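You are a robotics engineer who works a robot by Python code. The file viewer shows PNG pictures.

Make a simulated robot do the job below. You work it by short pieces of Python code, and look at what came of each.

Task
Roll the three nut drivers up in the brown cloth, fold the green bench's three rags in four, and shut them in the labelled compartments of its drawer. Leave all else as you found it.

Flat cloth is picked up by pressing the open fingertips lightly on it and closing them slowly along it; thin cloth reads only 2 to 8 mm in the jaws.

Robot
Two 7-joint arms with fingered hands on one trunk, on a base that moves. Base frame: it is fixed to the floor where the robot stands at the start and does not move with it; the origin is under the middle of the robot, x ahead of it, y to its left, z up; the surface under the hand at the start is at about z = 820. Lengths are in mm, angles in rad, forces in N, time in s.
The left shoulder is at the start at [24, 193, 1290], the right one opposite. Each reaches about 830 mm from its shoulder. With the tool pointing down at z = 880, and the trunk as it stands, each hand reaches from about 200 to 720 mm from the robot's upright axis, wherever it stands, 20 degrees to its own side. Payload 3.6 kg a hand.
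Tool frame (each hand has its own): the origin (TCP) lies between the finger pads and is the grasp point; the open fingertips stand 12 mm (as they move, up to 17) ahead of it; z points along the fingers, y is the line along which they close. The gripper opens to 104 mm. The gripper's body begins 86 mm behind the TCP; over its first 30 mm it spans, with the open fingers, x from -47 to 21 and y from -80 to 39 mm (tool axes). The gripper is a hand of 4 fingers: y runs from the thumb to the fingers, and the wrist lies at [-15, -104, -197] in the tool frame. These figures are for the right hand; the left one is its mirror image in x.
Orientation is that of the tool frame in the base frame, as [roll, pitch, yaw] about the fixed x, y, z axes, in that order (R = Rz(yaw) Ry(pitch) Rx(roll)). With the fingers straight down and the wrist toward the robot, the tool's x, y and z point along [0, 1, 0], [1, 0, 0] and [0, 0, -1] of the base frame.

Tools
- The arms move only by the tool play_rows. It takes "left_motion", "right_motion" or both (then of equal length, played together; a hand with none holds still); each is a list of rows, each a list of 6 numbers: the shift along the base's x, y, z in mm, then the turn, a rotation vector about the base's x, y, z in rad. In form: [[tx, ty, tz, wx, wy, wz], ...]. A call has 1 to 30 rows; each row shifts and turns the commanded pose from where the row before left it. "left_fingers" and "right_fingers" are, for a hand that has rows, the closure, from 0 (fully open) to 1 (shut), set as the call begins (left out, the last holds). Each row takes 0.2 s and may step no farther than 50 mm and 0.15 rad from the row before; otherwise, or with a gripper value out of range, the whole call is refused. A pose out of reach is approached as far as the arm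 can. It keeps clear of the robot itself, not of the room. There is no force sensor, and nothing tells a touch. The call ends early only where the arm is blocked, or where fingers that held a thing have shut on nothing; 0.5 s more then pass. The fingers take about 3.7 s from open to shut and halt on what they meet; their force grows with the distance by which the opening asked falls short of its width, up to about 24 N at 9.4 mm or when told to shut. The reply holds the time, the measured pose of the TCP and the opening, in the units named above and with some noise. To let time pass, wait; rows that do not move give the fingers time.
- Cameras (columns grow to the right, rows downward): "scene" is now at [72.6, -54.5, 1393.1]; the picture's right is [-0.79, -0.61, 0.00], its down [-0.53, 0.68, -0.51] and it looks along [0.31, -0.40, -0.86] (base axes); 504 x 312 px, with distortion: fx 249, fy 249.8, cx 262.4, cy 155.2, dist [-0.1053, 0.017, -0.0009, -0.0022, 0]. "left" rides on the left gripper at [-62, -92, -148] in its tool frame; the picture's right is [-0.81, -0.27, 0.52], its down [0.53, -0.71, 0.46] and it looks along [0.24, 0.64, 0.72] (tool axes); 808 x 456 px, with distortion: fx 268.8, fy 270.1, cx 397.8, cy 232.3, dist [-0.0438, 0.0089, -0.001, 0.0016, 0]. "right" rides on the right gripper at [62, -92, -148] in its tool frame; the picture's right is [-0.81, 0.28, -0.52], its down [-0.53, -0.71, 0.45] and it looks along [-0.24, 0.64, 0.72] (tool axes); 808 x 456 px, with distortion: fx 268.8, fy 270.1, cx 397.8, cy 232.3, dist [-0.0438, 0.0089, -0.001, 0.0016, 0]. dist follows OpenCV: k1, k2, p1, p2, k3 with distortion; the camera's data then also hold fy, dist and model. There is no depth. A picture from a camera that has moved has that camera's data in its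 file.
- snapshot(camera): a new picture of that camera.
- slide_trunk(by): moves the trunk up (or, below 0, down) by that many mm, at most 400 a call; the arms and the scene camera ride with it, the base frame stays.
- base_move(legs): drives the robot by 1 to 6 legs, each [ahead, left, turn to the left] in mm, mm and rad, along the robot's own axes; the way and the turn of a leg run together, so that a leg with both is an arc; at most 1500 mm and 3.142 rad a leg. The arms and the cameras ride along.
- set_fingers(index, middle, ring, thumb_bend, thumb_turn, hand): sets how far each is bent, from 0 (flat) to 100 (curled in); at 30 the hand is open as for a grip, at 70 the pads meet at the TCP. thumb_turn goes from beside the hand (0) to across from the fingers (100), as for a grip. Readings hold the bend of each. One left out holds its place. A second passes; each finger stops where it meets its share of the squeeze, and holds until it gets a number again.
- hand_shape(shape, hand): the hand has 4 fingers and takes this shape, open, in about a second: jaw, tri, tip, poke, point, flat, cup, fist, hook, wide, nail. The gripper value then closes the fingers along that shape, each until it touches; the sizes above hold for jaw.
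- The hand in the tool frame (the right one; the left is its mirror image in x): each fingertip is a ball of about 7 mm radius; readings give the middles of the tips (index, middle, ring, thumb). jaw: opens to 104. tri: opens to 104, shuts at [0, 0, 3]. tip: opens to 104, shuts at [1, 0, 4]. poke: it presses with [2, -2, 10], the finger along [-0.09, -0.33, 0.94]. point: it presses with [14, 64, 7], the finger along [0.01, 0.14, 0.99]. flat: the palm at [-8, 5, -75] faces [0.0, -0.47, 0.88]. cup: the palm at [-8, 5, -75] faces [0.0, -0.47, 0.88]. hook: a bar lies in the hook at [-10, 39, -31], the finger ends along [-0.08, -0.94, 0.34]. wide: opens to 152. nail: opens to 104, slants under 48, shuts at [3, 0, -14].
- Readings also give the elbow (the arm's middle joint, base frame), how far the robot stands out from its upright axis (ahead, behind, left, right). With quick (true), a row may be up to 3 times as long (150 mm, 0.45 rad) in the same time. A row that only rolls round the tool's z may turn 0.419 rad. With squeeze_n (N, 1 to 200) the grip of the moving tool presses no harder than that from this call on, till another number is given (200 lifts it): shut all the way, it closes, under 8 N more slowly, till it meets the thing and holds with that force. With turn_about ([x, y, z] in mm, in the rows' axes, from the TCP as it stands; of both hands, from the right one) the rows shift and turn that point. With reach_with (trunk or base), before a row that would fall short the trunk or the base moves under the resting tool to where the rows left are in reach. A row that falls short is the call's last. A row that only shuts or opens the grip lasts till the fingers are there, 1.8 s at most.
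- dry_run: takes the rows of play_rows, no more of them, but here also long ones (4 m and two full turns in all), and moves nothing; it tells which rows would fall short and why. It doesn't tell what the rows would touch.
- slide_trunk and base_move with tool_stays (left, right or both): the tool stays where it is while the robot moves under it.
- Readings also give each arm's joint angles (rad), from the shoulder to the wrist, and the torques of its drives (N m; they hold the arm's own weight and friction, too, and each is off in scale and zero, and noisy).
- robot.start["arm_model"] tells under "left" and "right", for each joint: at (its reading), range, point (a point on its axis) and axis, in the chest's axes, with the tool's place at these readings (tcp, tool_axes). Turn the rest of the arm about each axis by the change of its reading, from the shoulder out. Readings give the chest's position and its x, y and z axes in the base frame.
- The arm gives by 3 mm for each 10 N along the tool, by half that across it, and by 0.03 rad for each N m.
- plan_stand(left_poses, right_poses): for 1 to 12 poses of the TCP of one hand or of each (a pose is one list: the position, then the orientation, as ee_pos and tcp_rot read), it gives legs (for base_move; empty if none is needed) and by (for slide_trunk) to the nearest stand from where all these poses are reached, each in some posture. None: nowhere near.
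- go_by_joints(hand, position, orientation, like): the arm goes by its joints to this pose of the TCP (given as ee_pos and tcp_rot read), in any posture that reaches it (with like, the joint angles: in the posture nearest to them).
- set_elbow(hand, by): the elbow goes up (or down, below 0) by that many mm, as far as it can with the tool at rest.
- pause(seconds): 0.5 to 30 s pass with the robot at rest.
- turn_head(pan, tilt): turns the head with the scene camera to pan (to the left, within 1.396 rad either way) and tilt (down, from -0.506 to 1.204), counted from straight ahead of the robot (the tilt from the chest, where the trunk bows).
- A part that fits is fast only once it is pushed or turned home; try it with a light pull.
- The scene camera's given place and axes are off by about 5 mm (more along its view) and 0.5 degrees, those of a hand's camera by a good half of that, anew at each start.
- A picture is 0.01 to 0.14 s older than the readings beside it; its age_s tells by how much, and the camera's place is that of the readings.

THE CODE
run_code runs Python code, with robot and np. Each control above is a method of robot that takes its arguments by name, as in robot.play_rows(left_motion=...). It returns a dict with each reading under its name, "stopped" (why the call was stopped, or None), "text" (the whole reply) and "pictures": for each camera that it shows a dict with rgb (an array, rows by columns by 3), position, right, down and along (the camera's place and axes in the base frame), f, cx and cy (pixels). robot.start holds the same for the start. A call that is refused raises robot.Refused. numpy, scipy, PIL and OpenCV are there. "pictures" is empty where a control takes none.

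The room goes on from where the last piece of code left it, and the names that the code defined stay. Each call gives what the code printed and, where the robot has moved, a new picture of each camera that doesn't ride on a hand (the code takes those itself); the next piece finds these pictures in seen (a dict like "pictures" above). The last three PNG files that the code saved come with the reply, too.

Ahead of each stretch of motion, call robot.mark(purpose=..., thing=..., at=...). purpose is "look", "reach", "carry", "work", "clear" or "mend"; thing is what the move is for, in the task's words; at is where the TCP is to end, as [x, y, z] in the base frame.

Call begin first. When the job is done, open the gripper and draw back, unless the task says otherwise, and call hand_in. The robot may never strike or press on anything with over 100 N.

Request:
begin()

```text
The code runs in /workdir/runs/start0.
clock: 0.0
left_ee_pos: [533.8, -97.3, 1029.2]
left_tcp_rot: [-3.142, 0.0, 1.571]
left_gripper_width: 103.6
left_shape: jaw
left_bend: [30.0, 30.0, 30.0, 30.0, 97.0]
left_fingertips: [[-6.0, 57.9, 2.5], [10.4, 58.6, 3.5], [28.4, 59.8, 0.7], [0.4, -59.1, 1.6]]
left_joint angles: [1.541, 0.08, -1.44, 1.417, -2.463, 1.47, -1.817]
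left_joint torques: [16.78, -2.47, 7.56, 1.74, -0.35, -0.12, -0.11]
left_elbow: [328.0, 189.0, 1215.0]
right_ee_pos: [368.4, -455.3, 886.5]
right_tcp_rot: [-3.14, 0.005, 1.573]
right_gripper_width: 103.6
right_shape: jaw
right_bend: [30.0, 30.0, 30.0, 30.0, 97.0]
right_fingertips: [[5.8, 56.9, 3.3], [-11.1, 58.6, 4.2], [-28.2, 59.2, 0.3], [0.5, -59.0, 2.2]]
right_joint angles: [-0.414, 1.405, 0.073, 1.794, 0.941, -0.45, 0.497]
right_joint torques: [4.49, 12.67, 5.03, 1.17, -0.11, 0.78, -0.1]
right_elbow: [18.0, -501.0, 1233.0]
trunk travel left (down, up): [-512.0, 25.0]
robot x, y, heading: [2.3, -1.3, -0.0]
stands out: [610.0, 260.0, 260.0, 580.0]
chest position: [4.7, 0.0, 1294.4]
chest axes: [[0.9751, 0.0, -0.2218], [0.0, 1.0, 0.0], [0.2218, 0.0, 0.9751]]
head pan, tilt: [-0.909, 1.037]
at 0 s; pictures: scene
```

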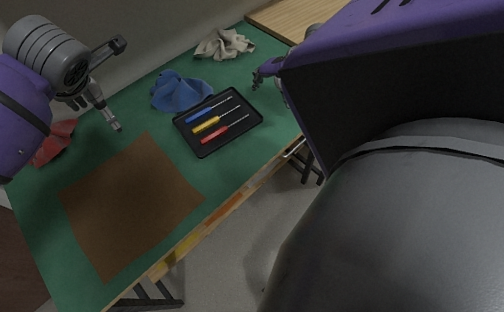

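```python
import cv2, json
from PIL import Image
print({k:(v if k not in ('pictures','arm_model') else '...') for k,v in robot.start.items()})
print(robot.start['arm_model'])
def save(p,name,s=2):
    im=Image.fromarray(p['rgb']); im=im.resize((im.width*s,im.height*s),Image.LANCZOS); im.save(name)
P={}
for c in ['scene','left','right']:
    r=robot.snapshot(camera=c)
    print(r.keys())
    p=r['pictures'][c]; P[c]=p
    print({k:v for k,v in p.items() if k!='rgb'})
    save(p,c+'.png',3 if c=='scene' else 2)
```

```text
{'stopped': None, 'text': 'clock: 0.0\nleft_ee_pos: [533.8, -97.3, 1029.2]\nleft_tcp_rot: [-3.142, 0.0, 1.571]\nleft_gripper_width: 103.6\nleft_shape: jaw\nleft_bend: [30.0, 30.0, 30.0, 30.0, 97.0]\nleft_fingertips: [[-6.0, 57.9, 2.5], [10.4, 58.6, 3.5], [28.4, 59.8, 0.7], [0.4, -59.1, 1.6]]\nleft_joint angles: [1.541, 0.08, -1.44, 1.417, -2.463, 1.47, -1.817]\nleft_joint torques: [16.78, -2.47, 7.56, 1.74, -0.35, -0.12, -0.11]\nleft_elbow: [328.0, 189.0, 1215.0]\nright_ee_pos: [368.4, -455.3, 886.5]\nright_tcp_rot: [-3.14, 0.005, 1.573]\nright_gripper_width: 103.6\nright_shape: jaw\nright_bend: [30.0, 30.0, 30.0, 30.0, 97.0]\nright_fingertips: [[5.8, 56.9, 3.3], [-11.1, 58.6, 4.2], [-28.2, 59.2, 0.3], [0.5, -59.0, 2.2]]\nright_joint angles: [-0.414, 1.405, 0.073, 1.794, 0.941, -0.45, 0.497]\nright_joint torques: [4.49, 12.67, 5.03, 1.17, -0.11, 0.78, -0.1]\nright_elbow: [18.0, -501.0, 1233.0]\ntrunk travel left (down, up): [-512.0, 25.0]\nrobot x, y, heading: [2.3, -1.3, -0.0]\nstands out: [610.0, 260.0, 260.0, 580.0]\nchest position: [4.7, 0.0, 1294.4]\nchest axes: [[0.9751, 0.0, -0.2218], [0.0, 1.0, 0.0], [0.2218, 0.0, 0.9751]]\nhead pan, tilt: [-0.909, 1.037]', 'clock': 0.0, 'left_ee_pos': [533.8, -97.3, 1029.2], 'left_tcp_rot': [-3.142, 0.0, 1.571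], 'left_gripper_width': 103.6, 'left_shape': 'jaw', 'left_bend': [30.0, 30.0, 30.0, 30.0, 97.0], 'left_fingertips': [[-6.0, 57.9, 2.5], [10.4, 58.6, 3.5], [28.4, 59.8, 0.7], [0.4, -59.1, 1.6]], 'left_joint angles': [1.541, 0.08, -1.44, 1.417, -2.463, 1.47, -1.817], 'left_joint torques': [16.78, -2.47, 7.56, 1.74, -0.35, -0.12, -0.11], 'left_elbow': [328.0, 189.0, 1215.0], 'right_ee_pos': [368.4, -455.3, 886.5], 'right_tcp_rot': [-3.14, 0.005, 1.573], 'right_gripper_width': 103.6, 'right_shape': 'jaw', 'right_bend': [30.0, 30.0, 30.0, 30.0, 97.0], 'right_fingertips': [[5.8, 56.9, 3.3], [-11.1, 58.6, 4.2], [-28.2, 59.2, 0.3], [0.5, -59.0, 2.2]], 'right_joint angles': [-0.414, 1.405, 0.073, 1.794, 0.941, -0.45, 0.497], 'right_joint torques': [4.49, 12.67, 5.03, 1.17, -0.11, 0.78, -0.1], 'right_elbow': [18.0, -501.0, 1233.0], 'trunk travel left (down, up)': [-512.0, 25.0], 'robot x, y, heading': [2.3, -1.3, -0.0], 'stands out': [610.0, 260.0, 260.0, 580.0], 'chest position': [4.7, 0.0, 1294.4], 'chest axes': [[0.9751, 0.0, -0.2218], [0.0, 1.0, 0.0], [0.2218, 0.0, 0.9751]], 'head pan, tilt': [-0.909, 1.037], 'pictures': '...', 'arm_model': '...'}
{'left': {'at': [1.54078, 0.07994, -1.44077, 1.41738, -2.46283, 1.47044, -1.81776], 'range': [[-1.15192, 2.96706], [-0.40143, 2.56563], [-2.56563, 2.56563], [0.03491, 2.51327], [-2.86234, 2.86234], [-2.00713, 2.00713], [-3.00197, 3.00197]], 'point': [[20.0, 124.6, 0.0], [20.0, 192.6, 0.0], [113.3, 200.1, -2.8], [333.3, 188.7, -5.6], [383.2, 106.5, 4.1], [429.1, -82.4, 27.8], [471.1, -82.4, -7.7]], 'axis': [[0.0, -1.0, 0.0], [0.0301, 0.0, 0.9995], [-0.9964, -0.0798, 0.03], [-0.0195, -0.1293, -0.9914], [-0.2343, 0.9646, -0.1212], [0.6254, 0.245, 0.7408], [-0.764, -0.0005, 0.6452]], 'slides': [False, False, False, False, False, False,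 False], 'tcp': [574.7, -97.3, -141.3], 'tool_axes': [[-0.0008, 1.0, -0.0001], [0.9751, 0.0008, 0.2219], [0.2219, 0.0001, -0.9751]]}, 'right': {'at': [-0.41417, 1.40569, 0.07383, 1.79402, 0.94073, -0.4496, 0.49777], 'range': [[-1.15192, 2.96706], [-0.40143, 2.56563], [-2.56563, 2.56563], [0.03491, 2.51327], [-2.86234, 2.86234], [-2.00713, 2.00713], [-3.00197, 3.00197]], 'point': [[20.0, -124.6, 0.0], [20.0, -192.6, 0.0], [13.8, -284.9, -14.1], [26.8, -500.7, -56.7], [117.1, -509.8, -90.2], [299.9, -469.4, -147.5], [341.8, -469.6, -183.1]], 'axis': [[0.0, -1.0, 0.0], [-0.9155, 0.0, 0.4024], [-0.0661, -0.9864, -0.1505], [0.3282, -0.1639, 0.9303], [0.9335, 0.2066, -0.293], [0.3098, -0.876, 0.3697], [0.7624, -0.0034, -0.6471]], 'slides': [False, False, False, False, False, False, False], 'tcp': [445.1, -455.3, -317.1], 'tool_axes': [[-0.001, 1.0, -0.0064], [0.9756, 0.0024, 0.2195], [0.2195, -0.0061, -0.9756]]}}
dict_keys(['stopped', 'text', 'taken', 'pictures'])
{'position': array([  72.6,  -54.5, 1393.1]), 'right': array([-0.7889, -0.6145,  0.    ]), 'down': array([-0.5291,  0.6792, -0.5087]), 'along': array([ 0.3126, -0.4013, -0.8609]), 'f': 249.0, 'cx': 262.4, 'cy': 155.2, 'fy': 249.8, 'dist': array([-0.1053,  0.017 , -0.0009, -0.0022,  0.    ]), 'model': 'radial', 'age_s': 0.038}
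dict_keys(['stopped', 'text', 'taken', 'pictures'])
{'position': array([ 441.1, -159.9, 1177.2]), 'right': array([-0.2749, -0.8112, -0.5162]), 'down': array([-0.7146,  0.5316, -0.4549]), 'along': array([ 0.6433,  0.2438, -0.7257]), 'f': 268.8, 'cx': 397.8, 'cy': 232.3, 'fy': 270.1, 'dist': array([-0.0438,  0.0089, -0.001 ,  0.0016,  0.    ]), 'model': 'radial', 'age_s': 0.05}
dict_keys(['stopped', 'text', 'taken', 'pictures'])
{'position': array([ 276.2, -392.9, 1034.9]), 'right': array([ 0.2795, -0.8058,  0.5222]), 'down': array([-0.7135, -0.5382, -0.4487]), 'along': array([ 0.6426, -0.2472, -0.7253]), 'f': 268.8, 'cx': 397.8, 'cy': 232.3, 'fy': 270.1, 'dist': array([-0.0438,  0.0089, -0.001 ,  0.0016,  0.    ]), 'model': 'radial', 'age_s': 0.019}
at 0 s; pictures: scene.png, left.png, right.png
```

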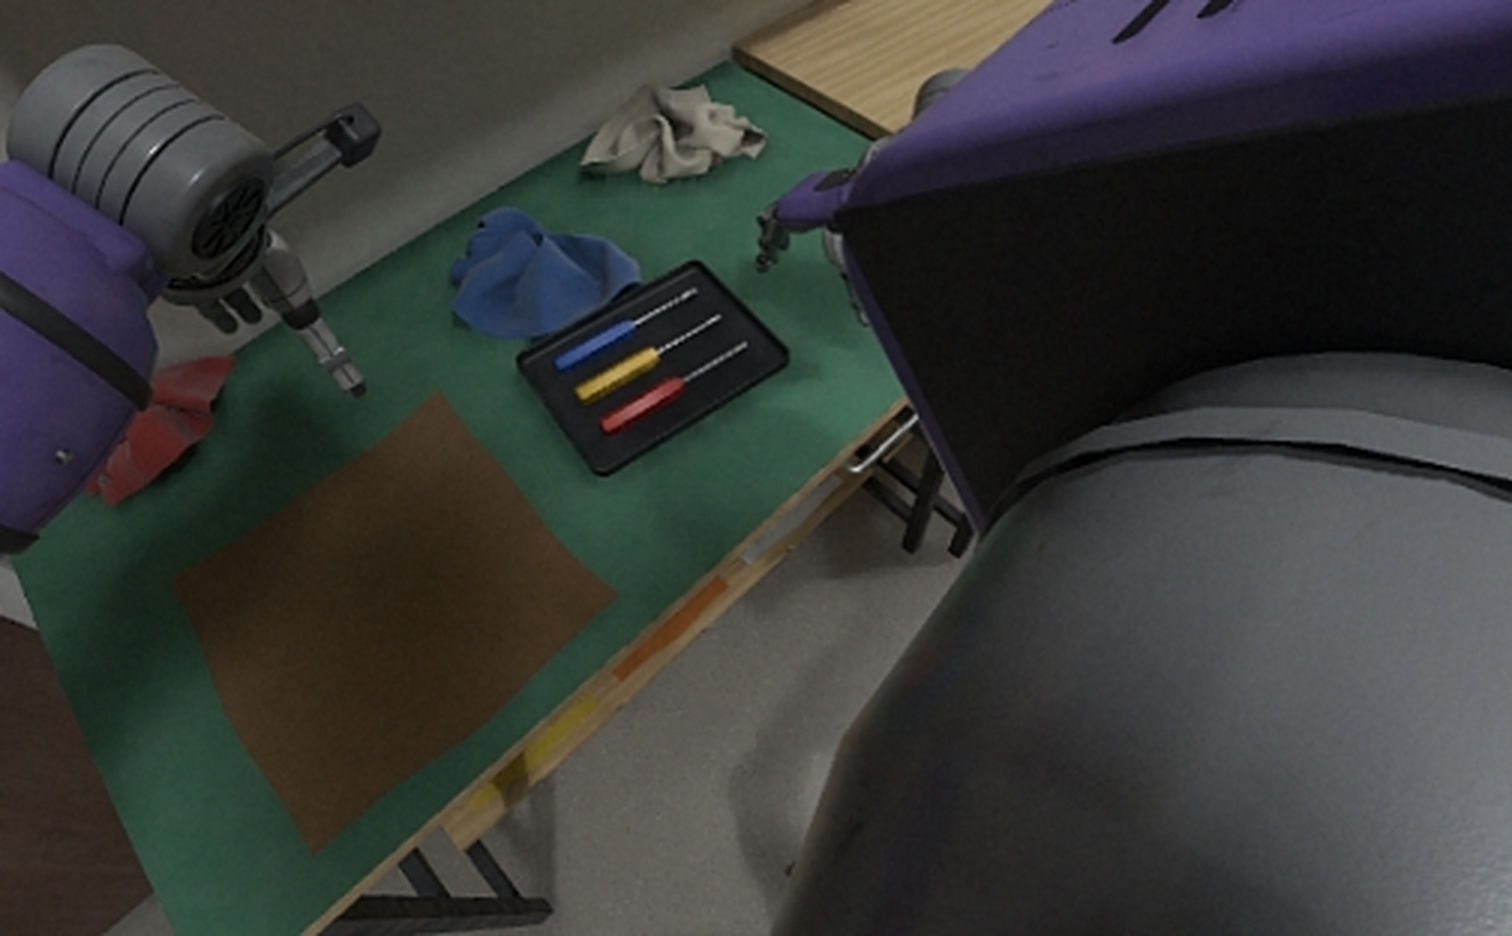

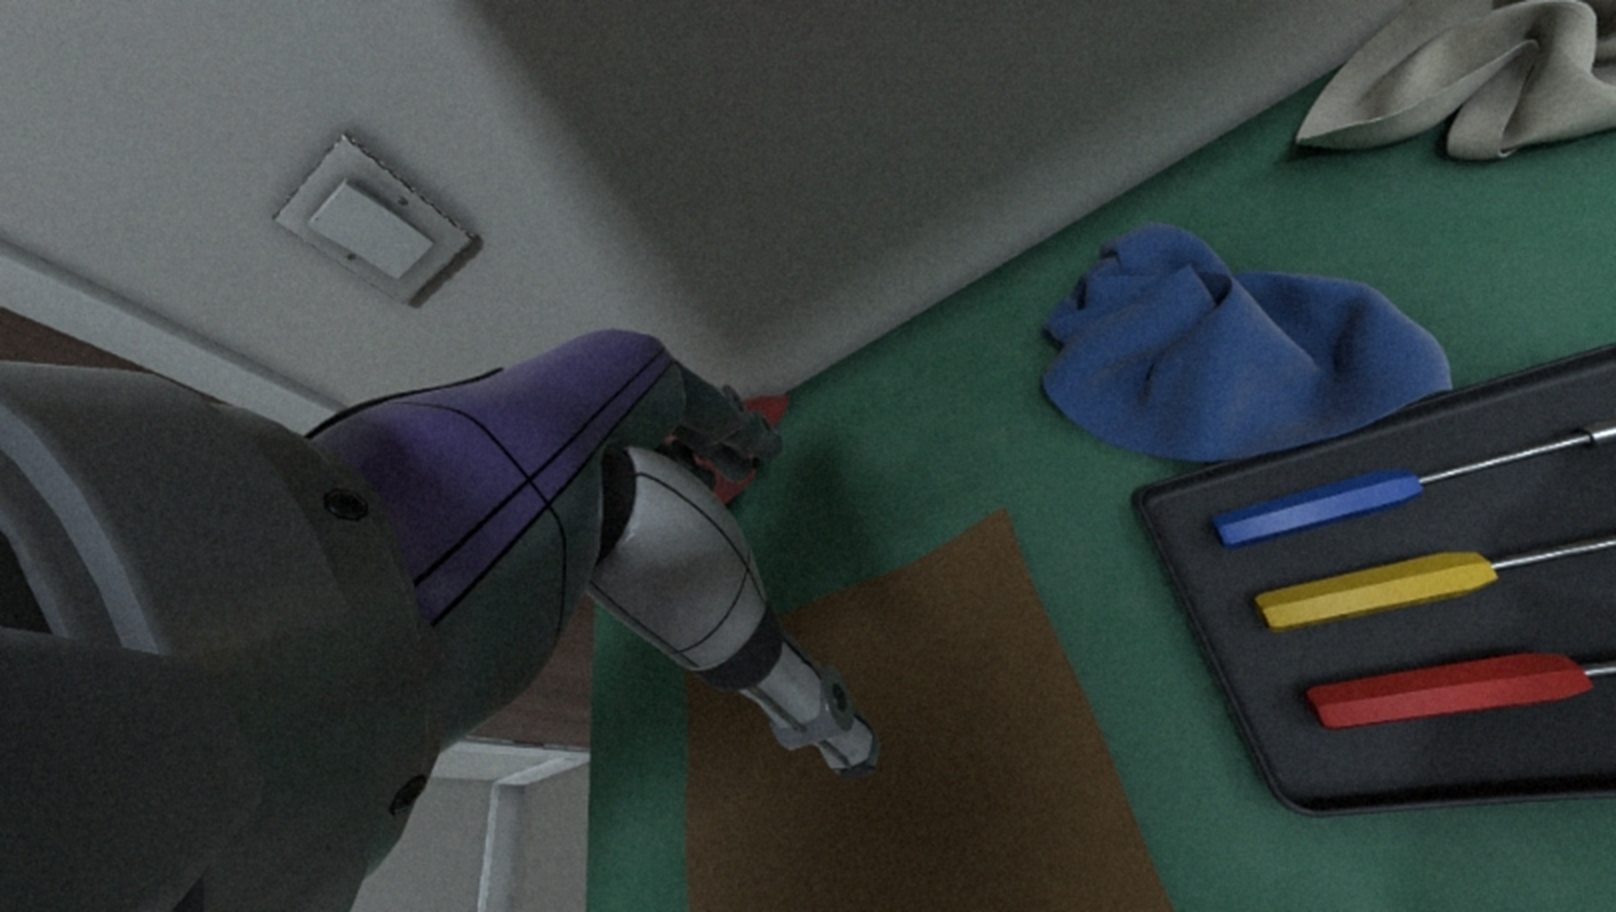

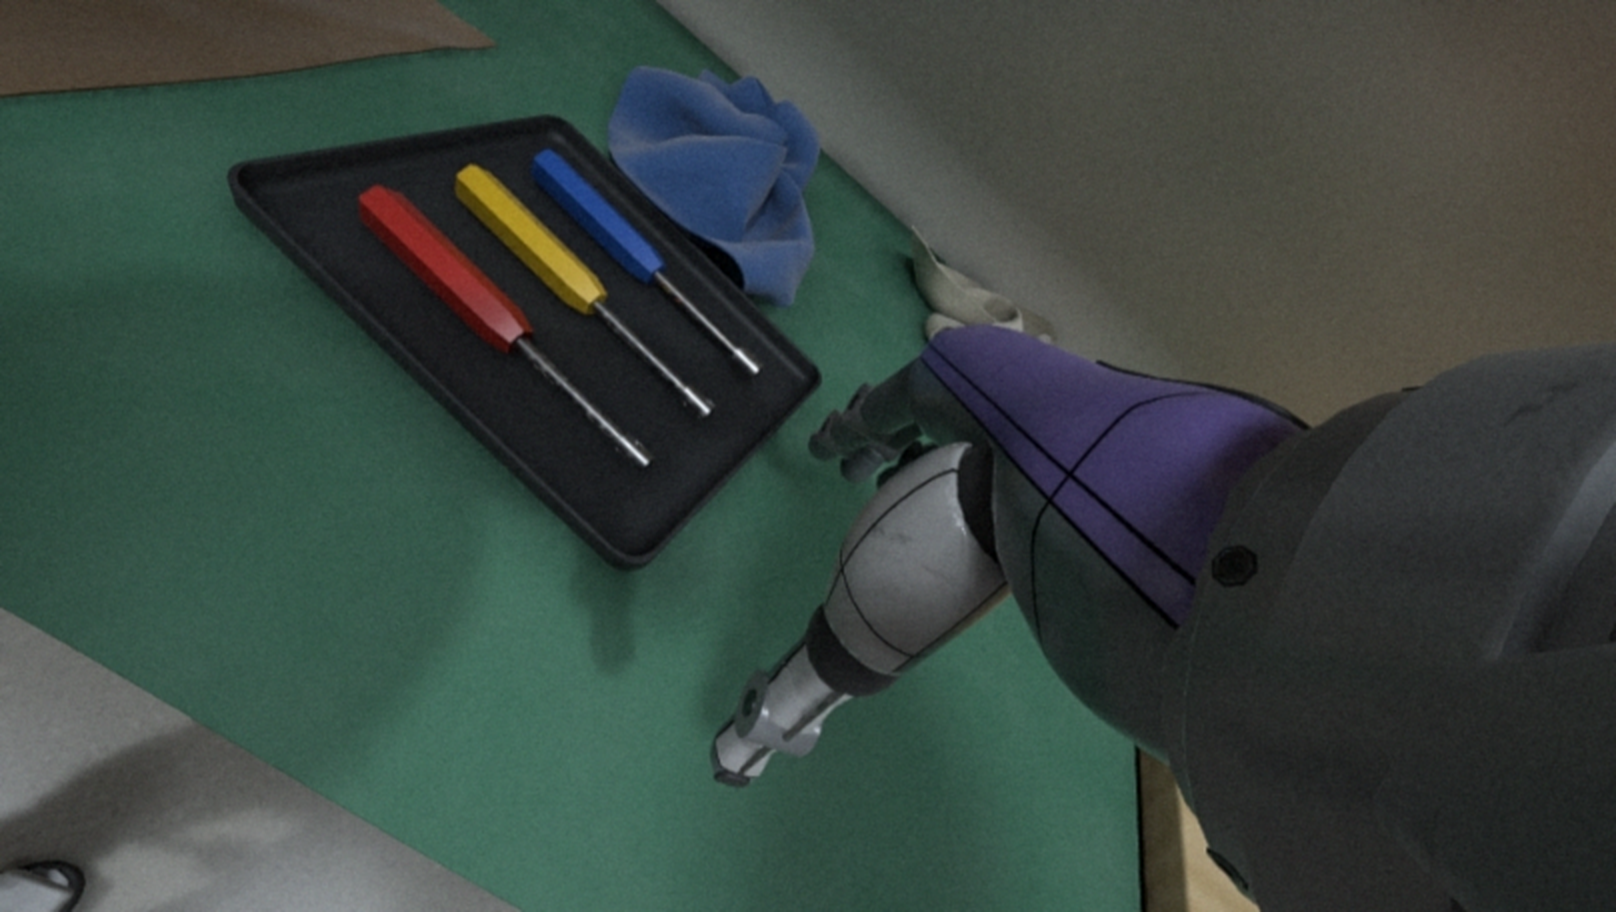

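```python
from scipy.spatial.transform import Rotation as Rot
from PIL import ImageDraw
def Kd(p):
    K=np.array([[p['f'],0,p['cx']],[0,p.get('fy',p['f']),p['cy']],[0,0,1.]]); return K,np.array(p['dist'],float)
def Rc(p): return np.array([p['right'],p['down'],p['along']],float)
def ray(p,u,v):
    K,d=Kd(p)
    x=cv2.undistortPointsIter(np.array([[[u,v]]],float),K,d,None,None,(cv2.TERM_CRITERIA_COUNT|cv2.TERM_CRITERIA_EPS,100,1e-9))[0,0]
    r=Rc(p).T@np.array([x[0],x[1],1.]); return r/np.linalg.norm(r)
def onz(p,u,v,z=820):
    r=ray(p,u,v); o=np.array(p['position'],float); return o+r*(z-o[2])/r[2]
def proj(p,X):
    X=np.array(X,float); sh=X.shape[:-1]; X=X.reshape(-1,3)
    c=(X-np.array(p['position']))@Rc(p).T
    K,d=Kd(p); z=np.where(c[:,2]>1,c[:,2],np.nan); x=c[:,0]/z; y=c[:,1]/z; r2=x*x+y*y
    k=1+d[0]*r2+d[1]*r2**2+d[4]*r2**3
    xd=x*k+2*d[2]*x*y+d[3]*(r2+2*x*x); yd=y*k+d[2]*(r2+2*y*y)+2*d[3]*x*y
    return np.stack([K[0,0]*xd+K[0,2],K[1,1]*yd+K[1,2]],-1).reshape(sh+(2,))
def tri(obs):
    A=np.zeros((3,3));b=np.zeros(3);L=[]
    for p,u,v in obs:
        r=ray(p,u,v);M=np.eye(3)-np.outer(r,r);A+=M;b+=M@p['position'];L.append((M,p['position']))
    X=np.linalg.solve(A,b); return X,[round(float(np.linalg.norm(M@(X-o))),1) for M,o in L]
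def ortho(p,xr=(150,850),yr=(-800,400),z=820,s=1.2,name=None,grid=50,gain=1.0,marks=()):
    xs=np.arange(xr[1],xr[0],-1/s); ys=np.arange(yr[1],yr[0],-1/s)
    Y,X=np.meshgrid(ys,xs); uv=proj(p,np.stack([X,Y,np.full_like(X,z)],-1)); uv=np.nan_to_num(uv,nan=-99).astype(np.float32)
    im=cv2.remap(p['rgb'],uv[...,0],uv[...,1],cv2.INTER_CUBIC)
    if gain!=1: im=(255*(im/255.)**(1/gain)).astype(np.uint8)
    I=Image.fromarray(im); D=ImageDraw.Draw(I,'RGBA')
    if grid:
        for x in range(int(np.ceil(xr[0]/grid))*grid,int(xr[1]),grid):
            D.line([(0,(xr[1]-x)*s),(I.width,(xr[1]-x)*s)],fill=(255,255,255,45)); D.text((2,(xr[1]-x)*s-11),str(x),fill=(255,255,0,255))
        for y in range(int(np.ceil(yr[0]/grid))*grid,int(yr[1]),grid):
            D.line([((yr[1]-y)*s,0),((yr[1]-y)*s,I.height)],fill=(255,255,255,45)); D.text(((yr[1]-y)*s+2,2),str(y),fill=(255,255,0,255))
    for m in marks:
        a,b=(yr[1]-m[1])*s,(xr[1]-m[0])*s; D.ellipse([a-3,b-3,a+3,b+3],outline=(255,0,255,255))
    if name: I.save(name)
    return I
for c in P: ortho(P[c],name='o_'+c+'.png',gain=1.4)
```

```text
at 0 s; pictures: o_scene.png, o_left.png, o_right.png
```

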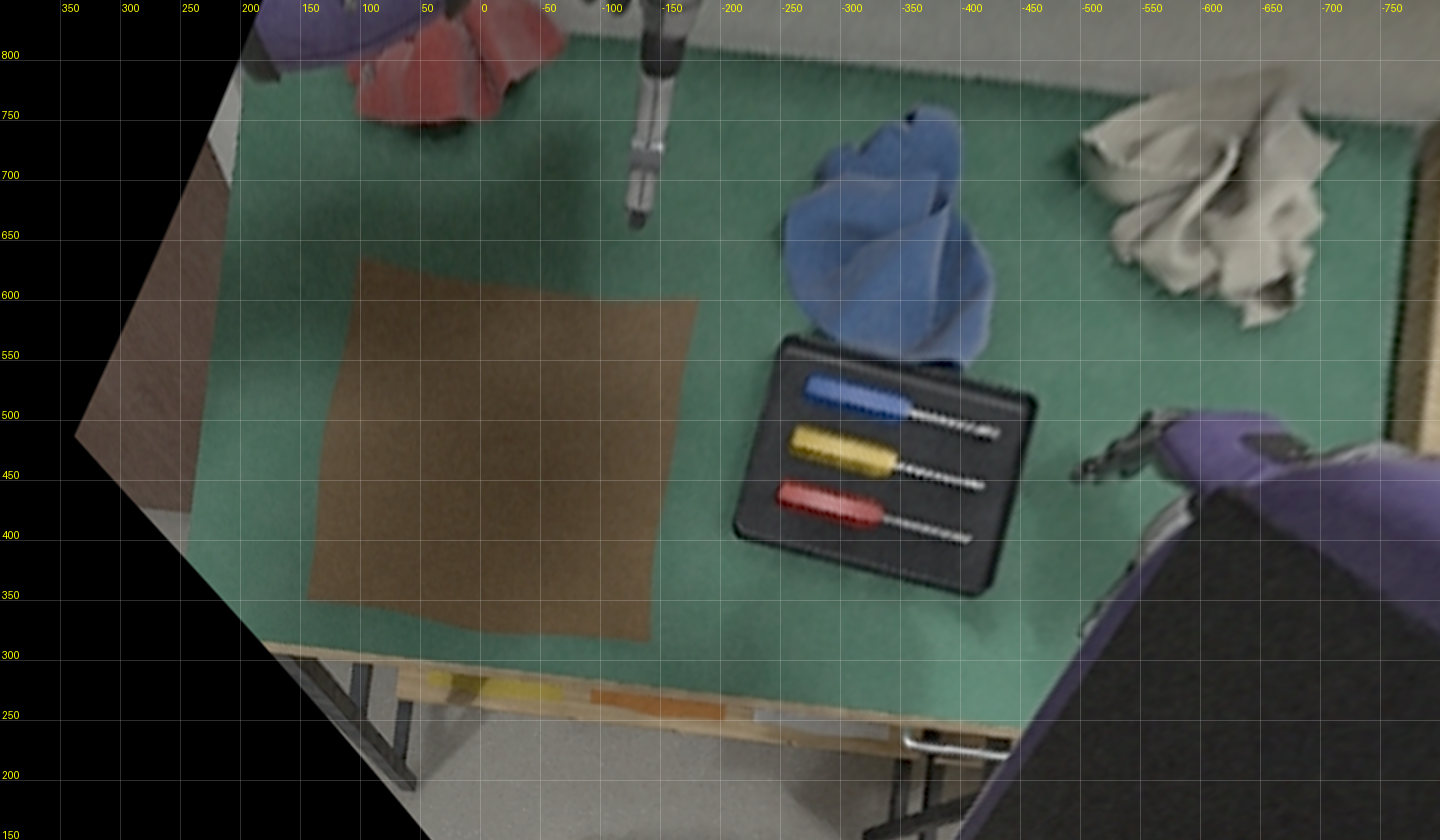

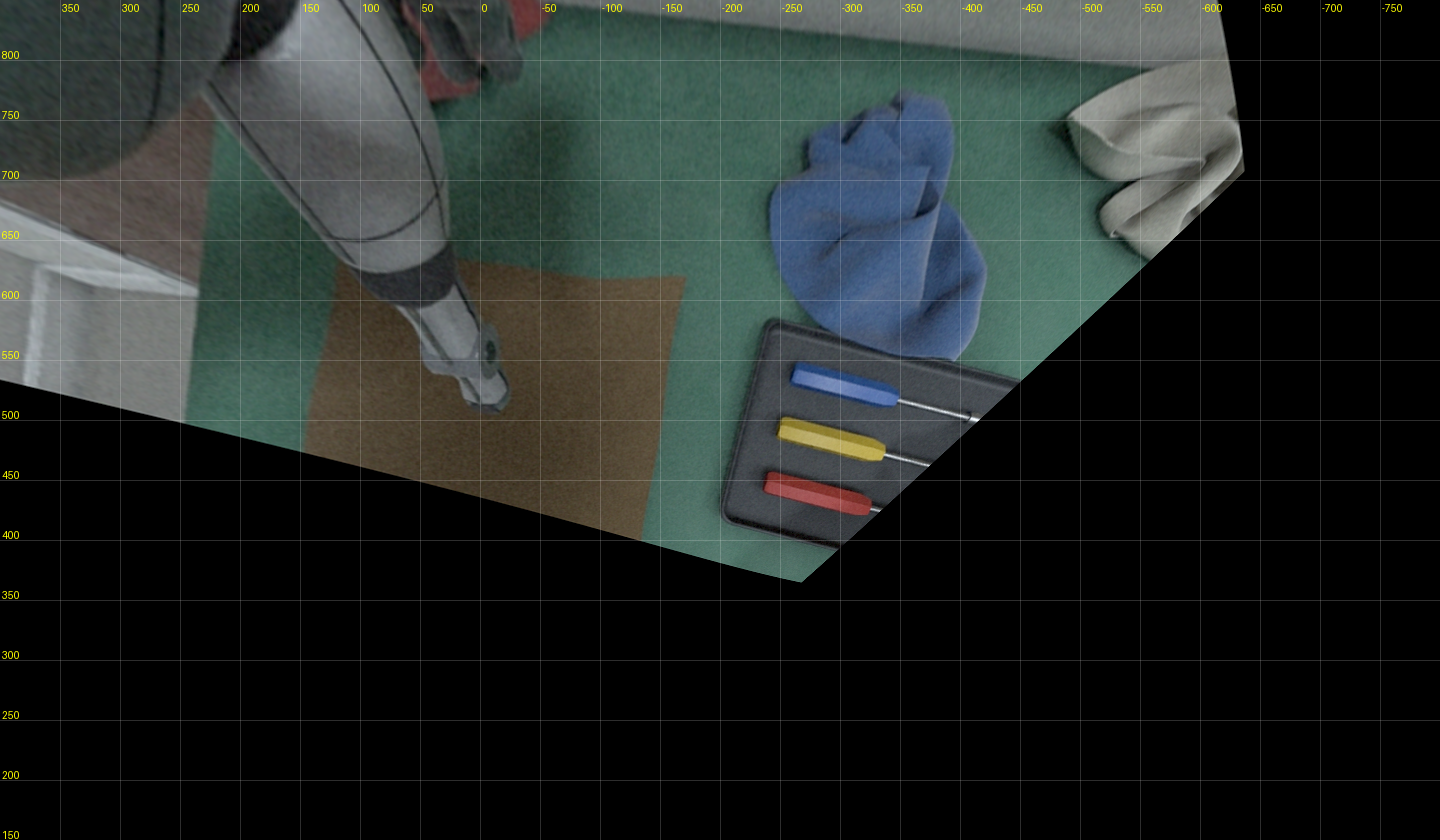

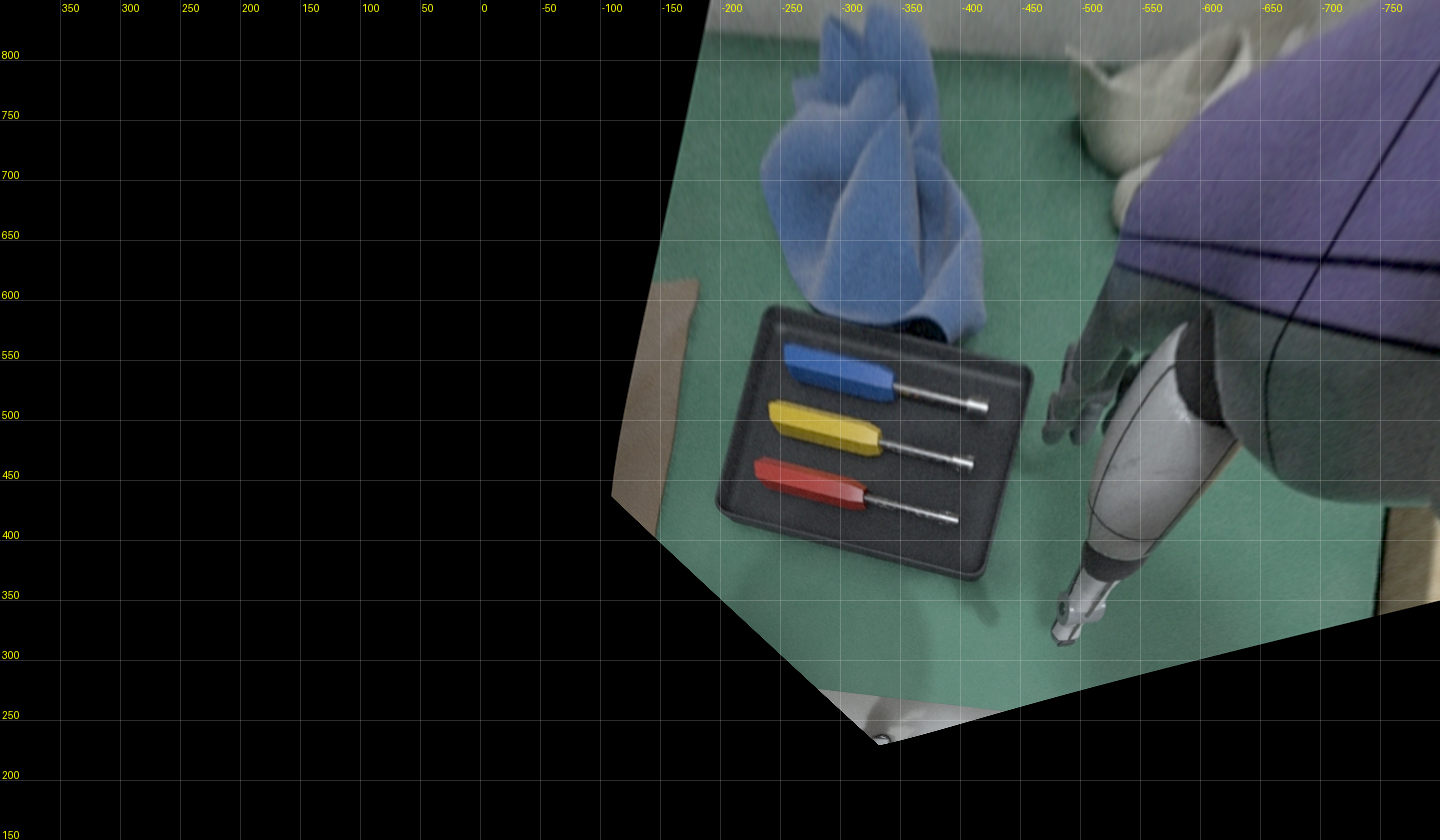

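```python
def snap(c,n=1):
    ps=[robot.snapshot(camera=c)['pictures'][c] for _ in range(n)]
    p=dict(ps[-1]); p['rgb']=np.mean([q['rgb'].astype(float) for q in ps],0).round().astype(np.uint8)
    for k in ('position','right','down','along'): p[k]=np.mean([q[k] for q in ps],0)
    return p
def crop(p,box,name,s=6,gain=1.0,tick=20):
    im=p['rgb'][box[1]:box[3],box[0]:box[2]]
    if gain!=1: im=(255*(im/255.)**(1/gain)).astype(np.uint8)
    I=Image.fromarray(im).resize((im.shape[1]*s,im.shape[0]*s),Image.BICUBIC); D=ImageDraw.Draw(I,'RGBA')
    if tick:
        for u in range(int(np.ceil(box[0]/tick))*tick,box[2],tick):
            a=(u-box[0]+.5)*s; D.line([(a,0),(a,8)],fill=(255,255,0,255)); D.text((a+2,8),str(u),fill=(255,255,0,255))
        for v in range(int(np.ceil(box[1]/tick))*tick,box[3],tick):
            a=(v-box[1]+.5)*s; D.line([(0,a),(8,a)],fill=(255,255,0,255)); D.text((10,a-5),str(v),fill=(255,255,0,255))
    I.save(name); return I
S0=snap('scene',8); L0=snap('left',6); R0=snap('right',6)
crop(S0,(90,110,340,312),'c1.png',6,1.5)
crop(S0,(0,0,290,200),'c2.png',5,1.5)
```

```text
at 0 s; pictures: c1.png, c2.png
```

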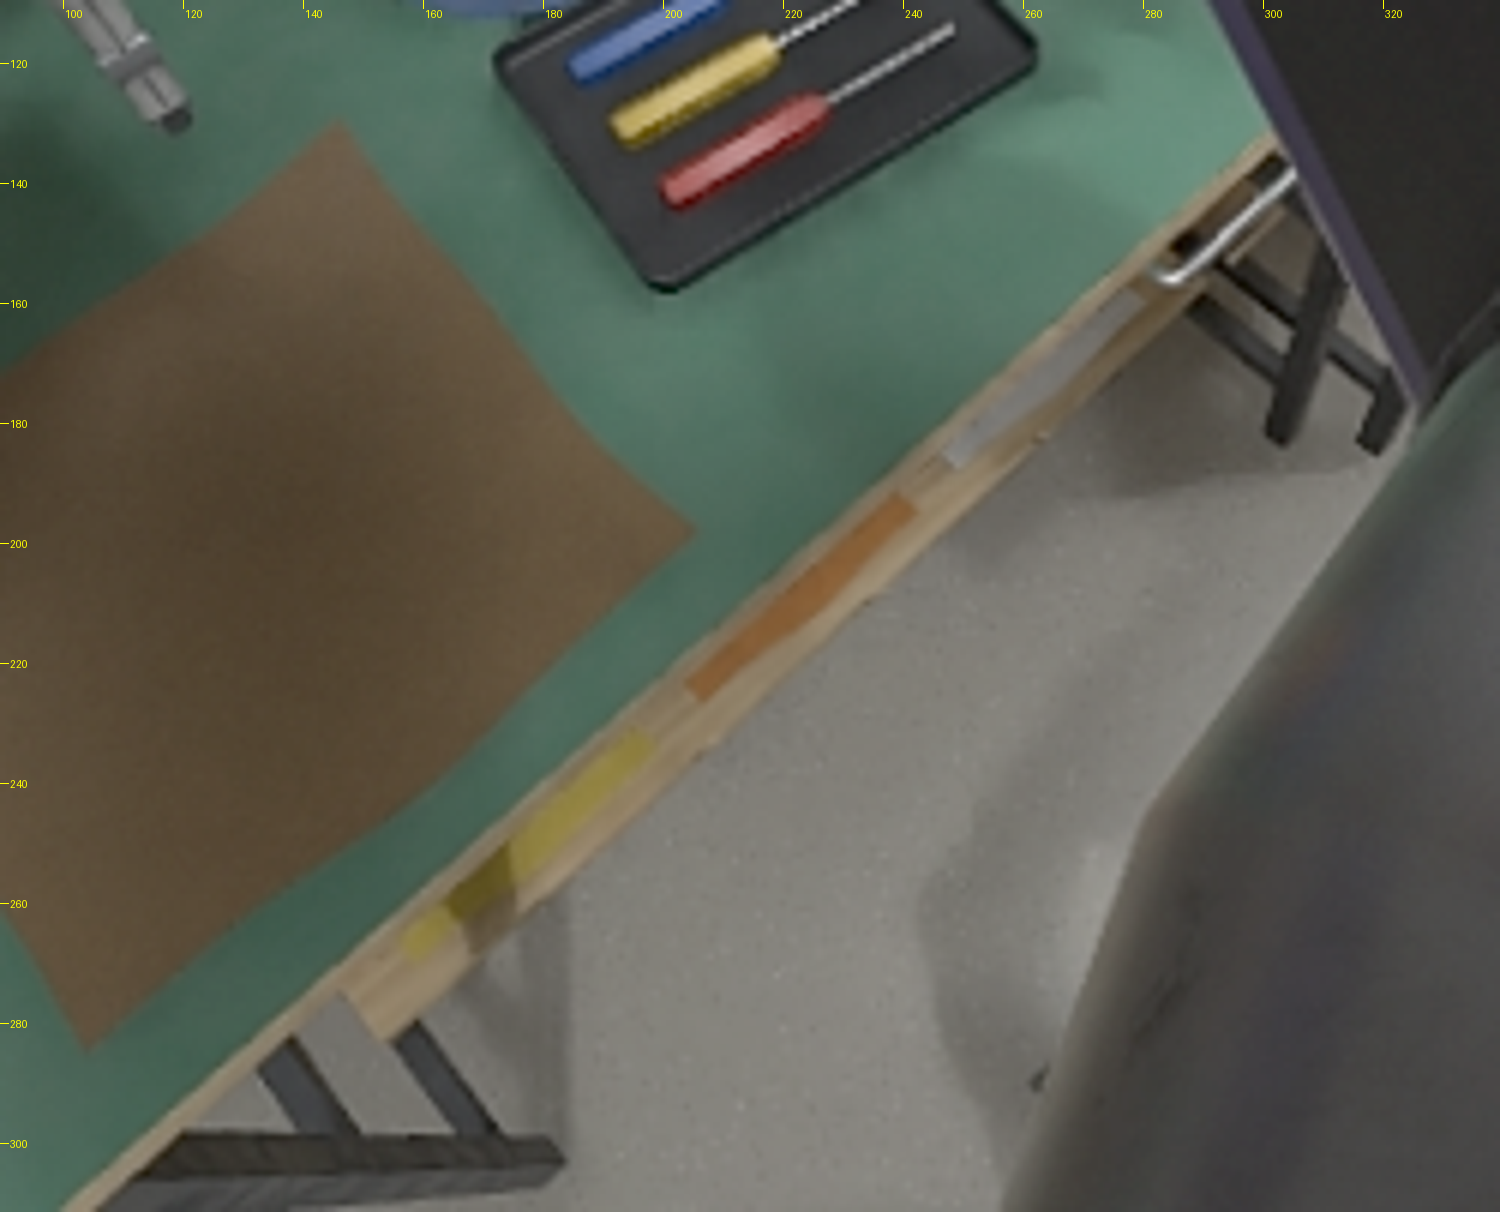

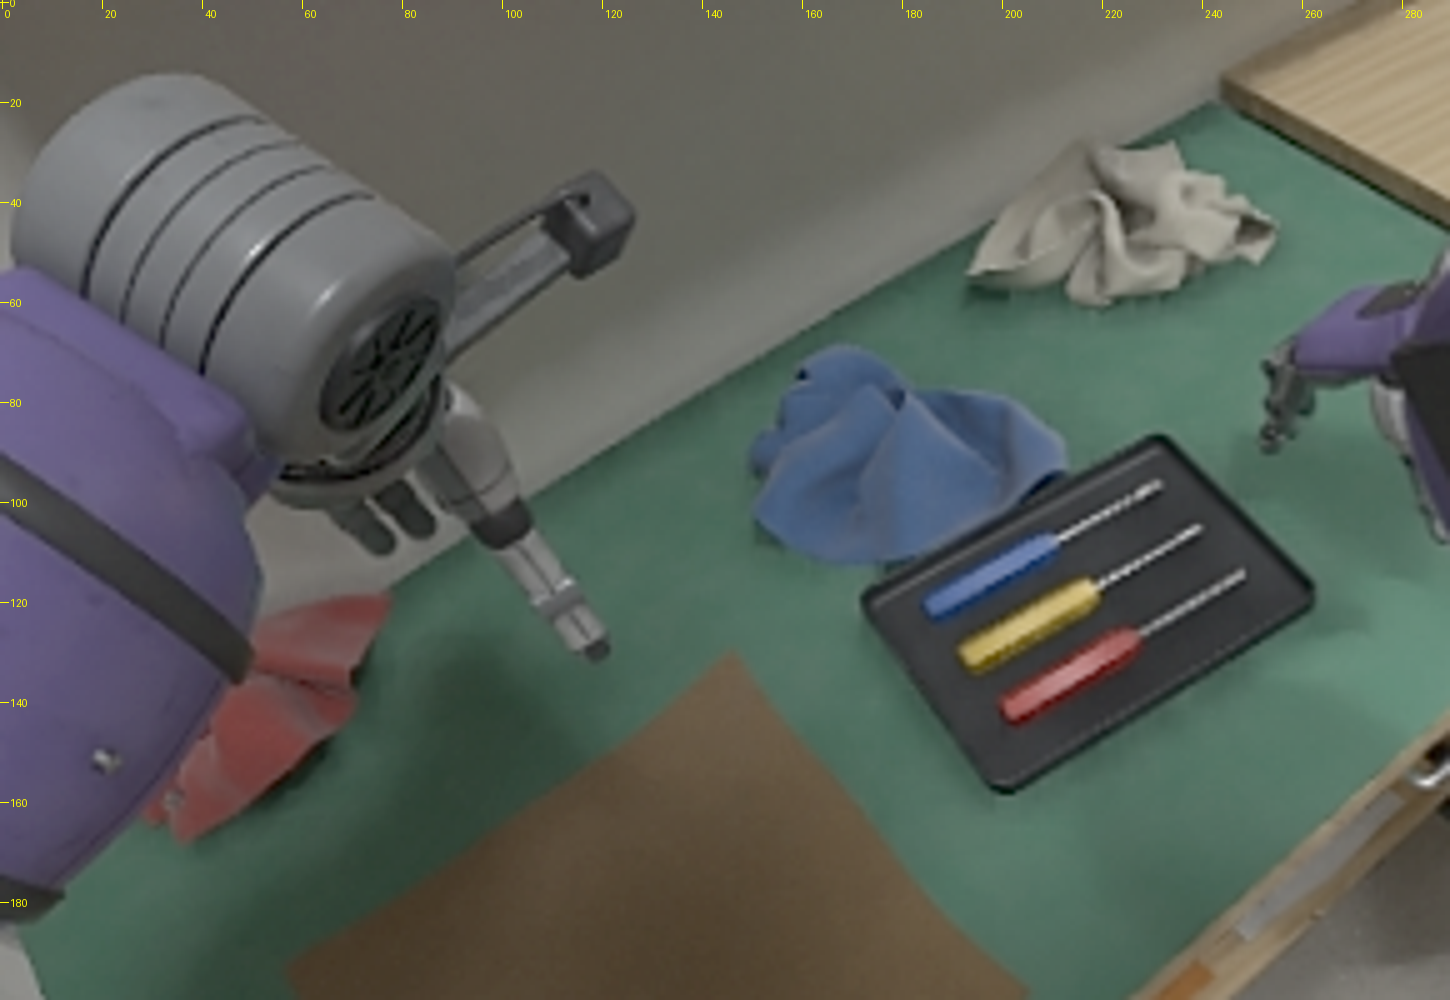

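```python
crop(R0,(100,0,460,300),'c1.png',4,1.4)
crop(L0,(480,200,808,430),'c2.png',4,1.4)
crop(R0,(330,160,520,410),'c3.png',5,1.6)
```

```text
at 0 s; pictures: c1.png, c2.png, c3.png
```

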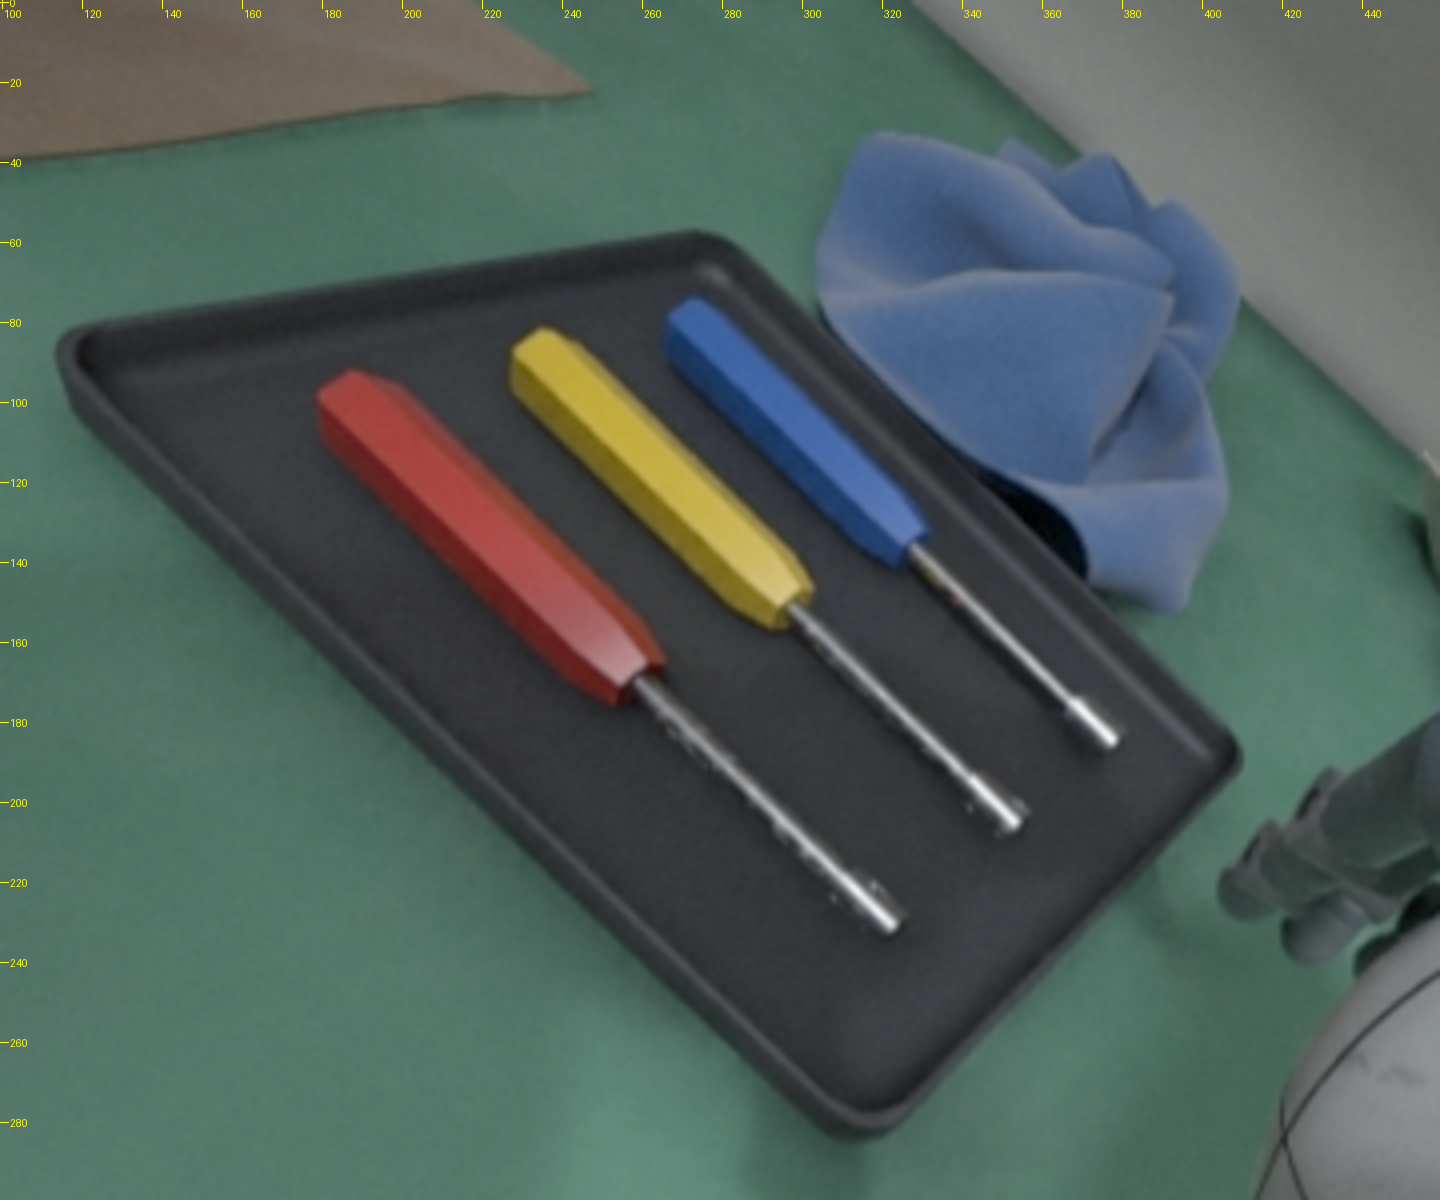

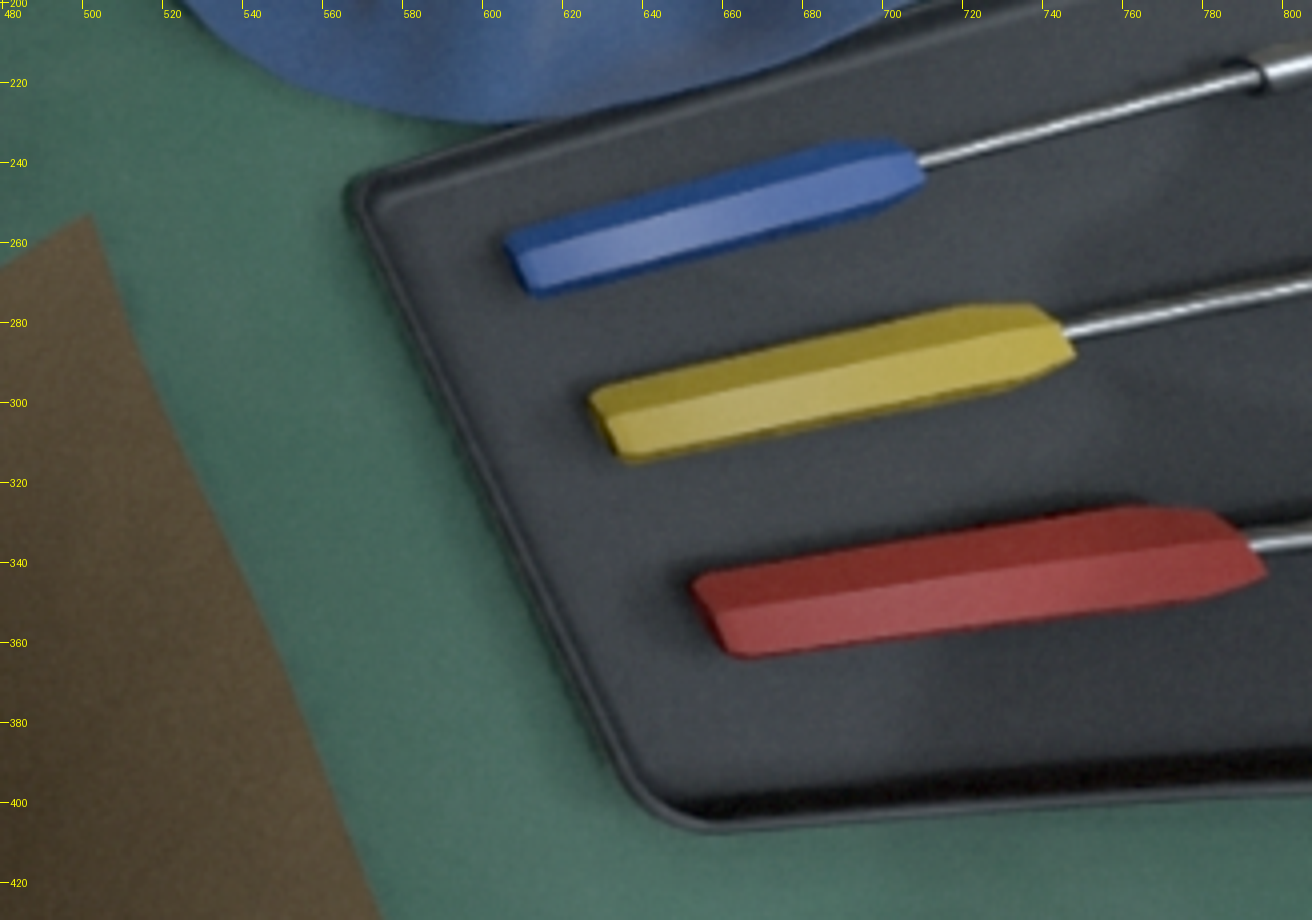

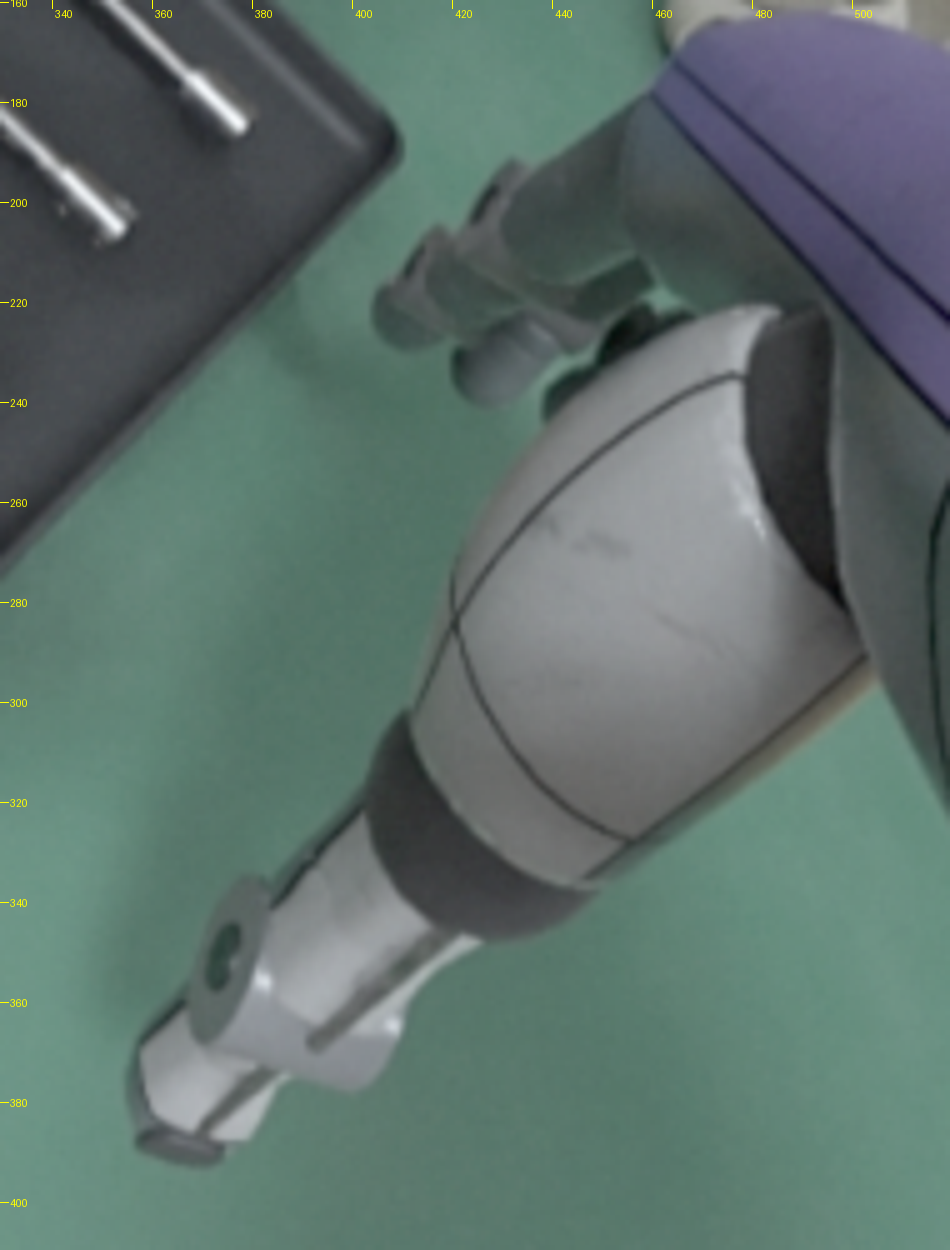

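```python
F={'brownFR':dict(R=(249,22.75),L=(502,252.5),S=(145.7,129.3)),
'bsock':dict(R=(368.3,175.8),L=(793.3,218.8)),
'bj':dict(R=(327.5,136.8),L=(707,240.5),S=(210.3,107.5)),
'yj':dict(R=(297.8,152),L=(742.5,283),S=(218.5,116.8)),
'rj':dict(R=(259,170.5),L=(788.8,336.3),S=(227,126.2)),
'rend':dict(R=(322.8,230.8),S=(248.3,114.2)),
'yend':dict(R=(353.5,205.3),S=(239.6,105)),
'bend':dict(R=(377.8,185),S=(231.8,96.5)),
'trayNL':dict(R=(115,85.8),L=(645,404),S=(200.5,157.5)),
'trayFL':dict(R=(277,58.5),L=(568,246),S=(172,119.5))}
C={'R':R0,'L':L0,'S':S0}
for k,v in F.items():
    if 'L' in v:
        X,e=tri([(C[c],*v[c]) for c in 'RL']); print(k,X.round(1),e, 'scene resid', (np.array(v['S'])-proj(S0,X)).round(1) if 'S' in v else '')
def pose(r,h): return np.array(r[h+'_ee_pos'],float),Rot.from_euler('xyz',r[h+'_tcp_rot'])
for h,p in (('left',L0),('right',R0)):
    t,R_=pose(robot.start,h); tips=t+R_.apply(np.array(robot.start[h+'_fingertips']))
    print(h,proj(p,tips).round(1), proj(S0,tips).round(1))
```

```text
brownFR [ 627.1 -174.2  811.3] [2.9, 2.9] scene resid [5.9 0.7]
bsock [ 502.3 -404.4  827.5] [3.0, 3.0] scene resid 
bj [ 517.5 -345.   826.7] [2.2, 2.2] scene resid [5.3 0.5]
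yj [ 473.4 -333.9  826.1] [2.3, 2.3] scene resid [5.4 0.4]
rj [ 428.4 -321.9  826.6] [1.9, 1.9] scene resid [ 5.5 -0.2]
trayNL [ 421.  -202.5  826.6] [2.2, 2.2] scene resid [7.5 1.1]
trayFL [ 582.2 -242.3  825.1] [1.4, 1.4] scene resid [6.7 1.1]
left [[386.  221.2]
 [370.8 231.8]
 [352.  240.6]
 [428.7 374.2]] [[ 82.8  97.5]
 [ 76.3 102.4]
 [ 67.8 106.6]
 [109.7 125.9]]
right [[407.5 222.7]
 [423.5 232.8]
 [442.2 241. ]
 [362.8 373.3]] [[249.9  86.7]
 [253.2  83.4]
 [256.7  79. ]
 [284.2 104. ]]
at 0 s; pictures: none, as the robot has not moved
```

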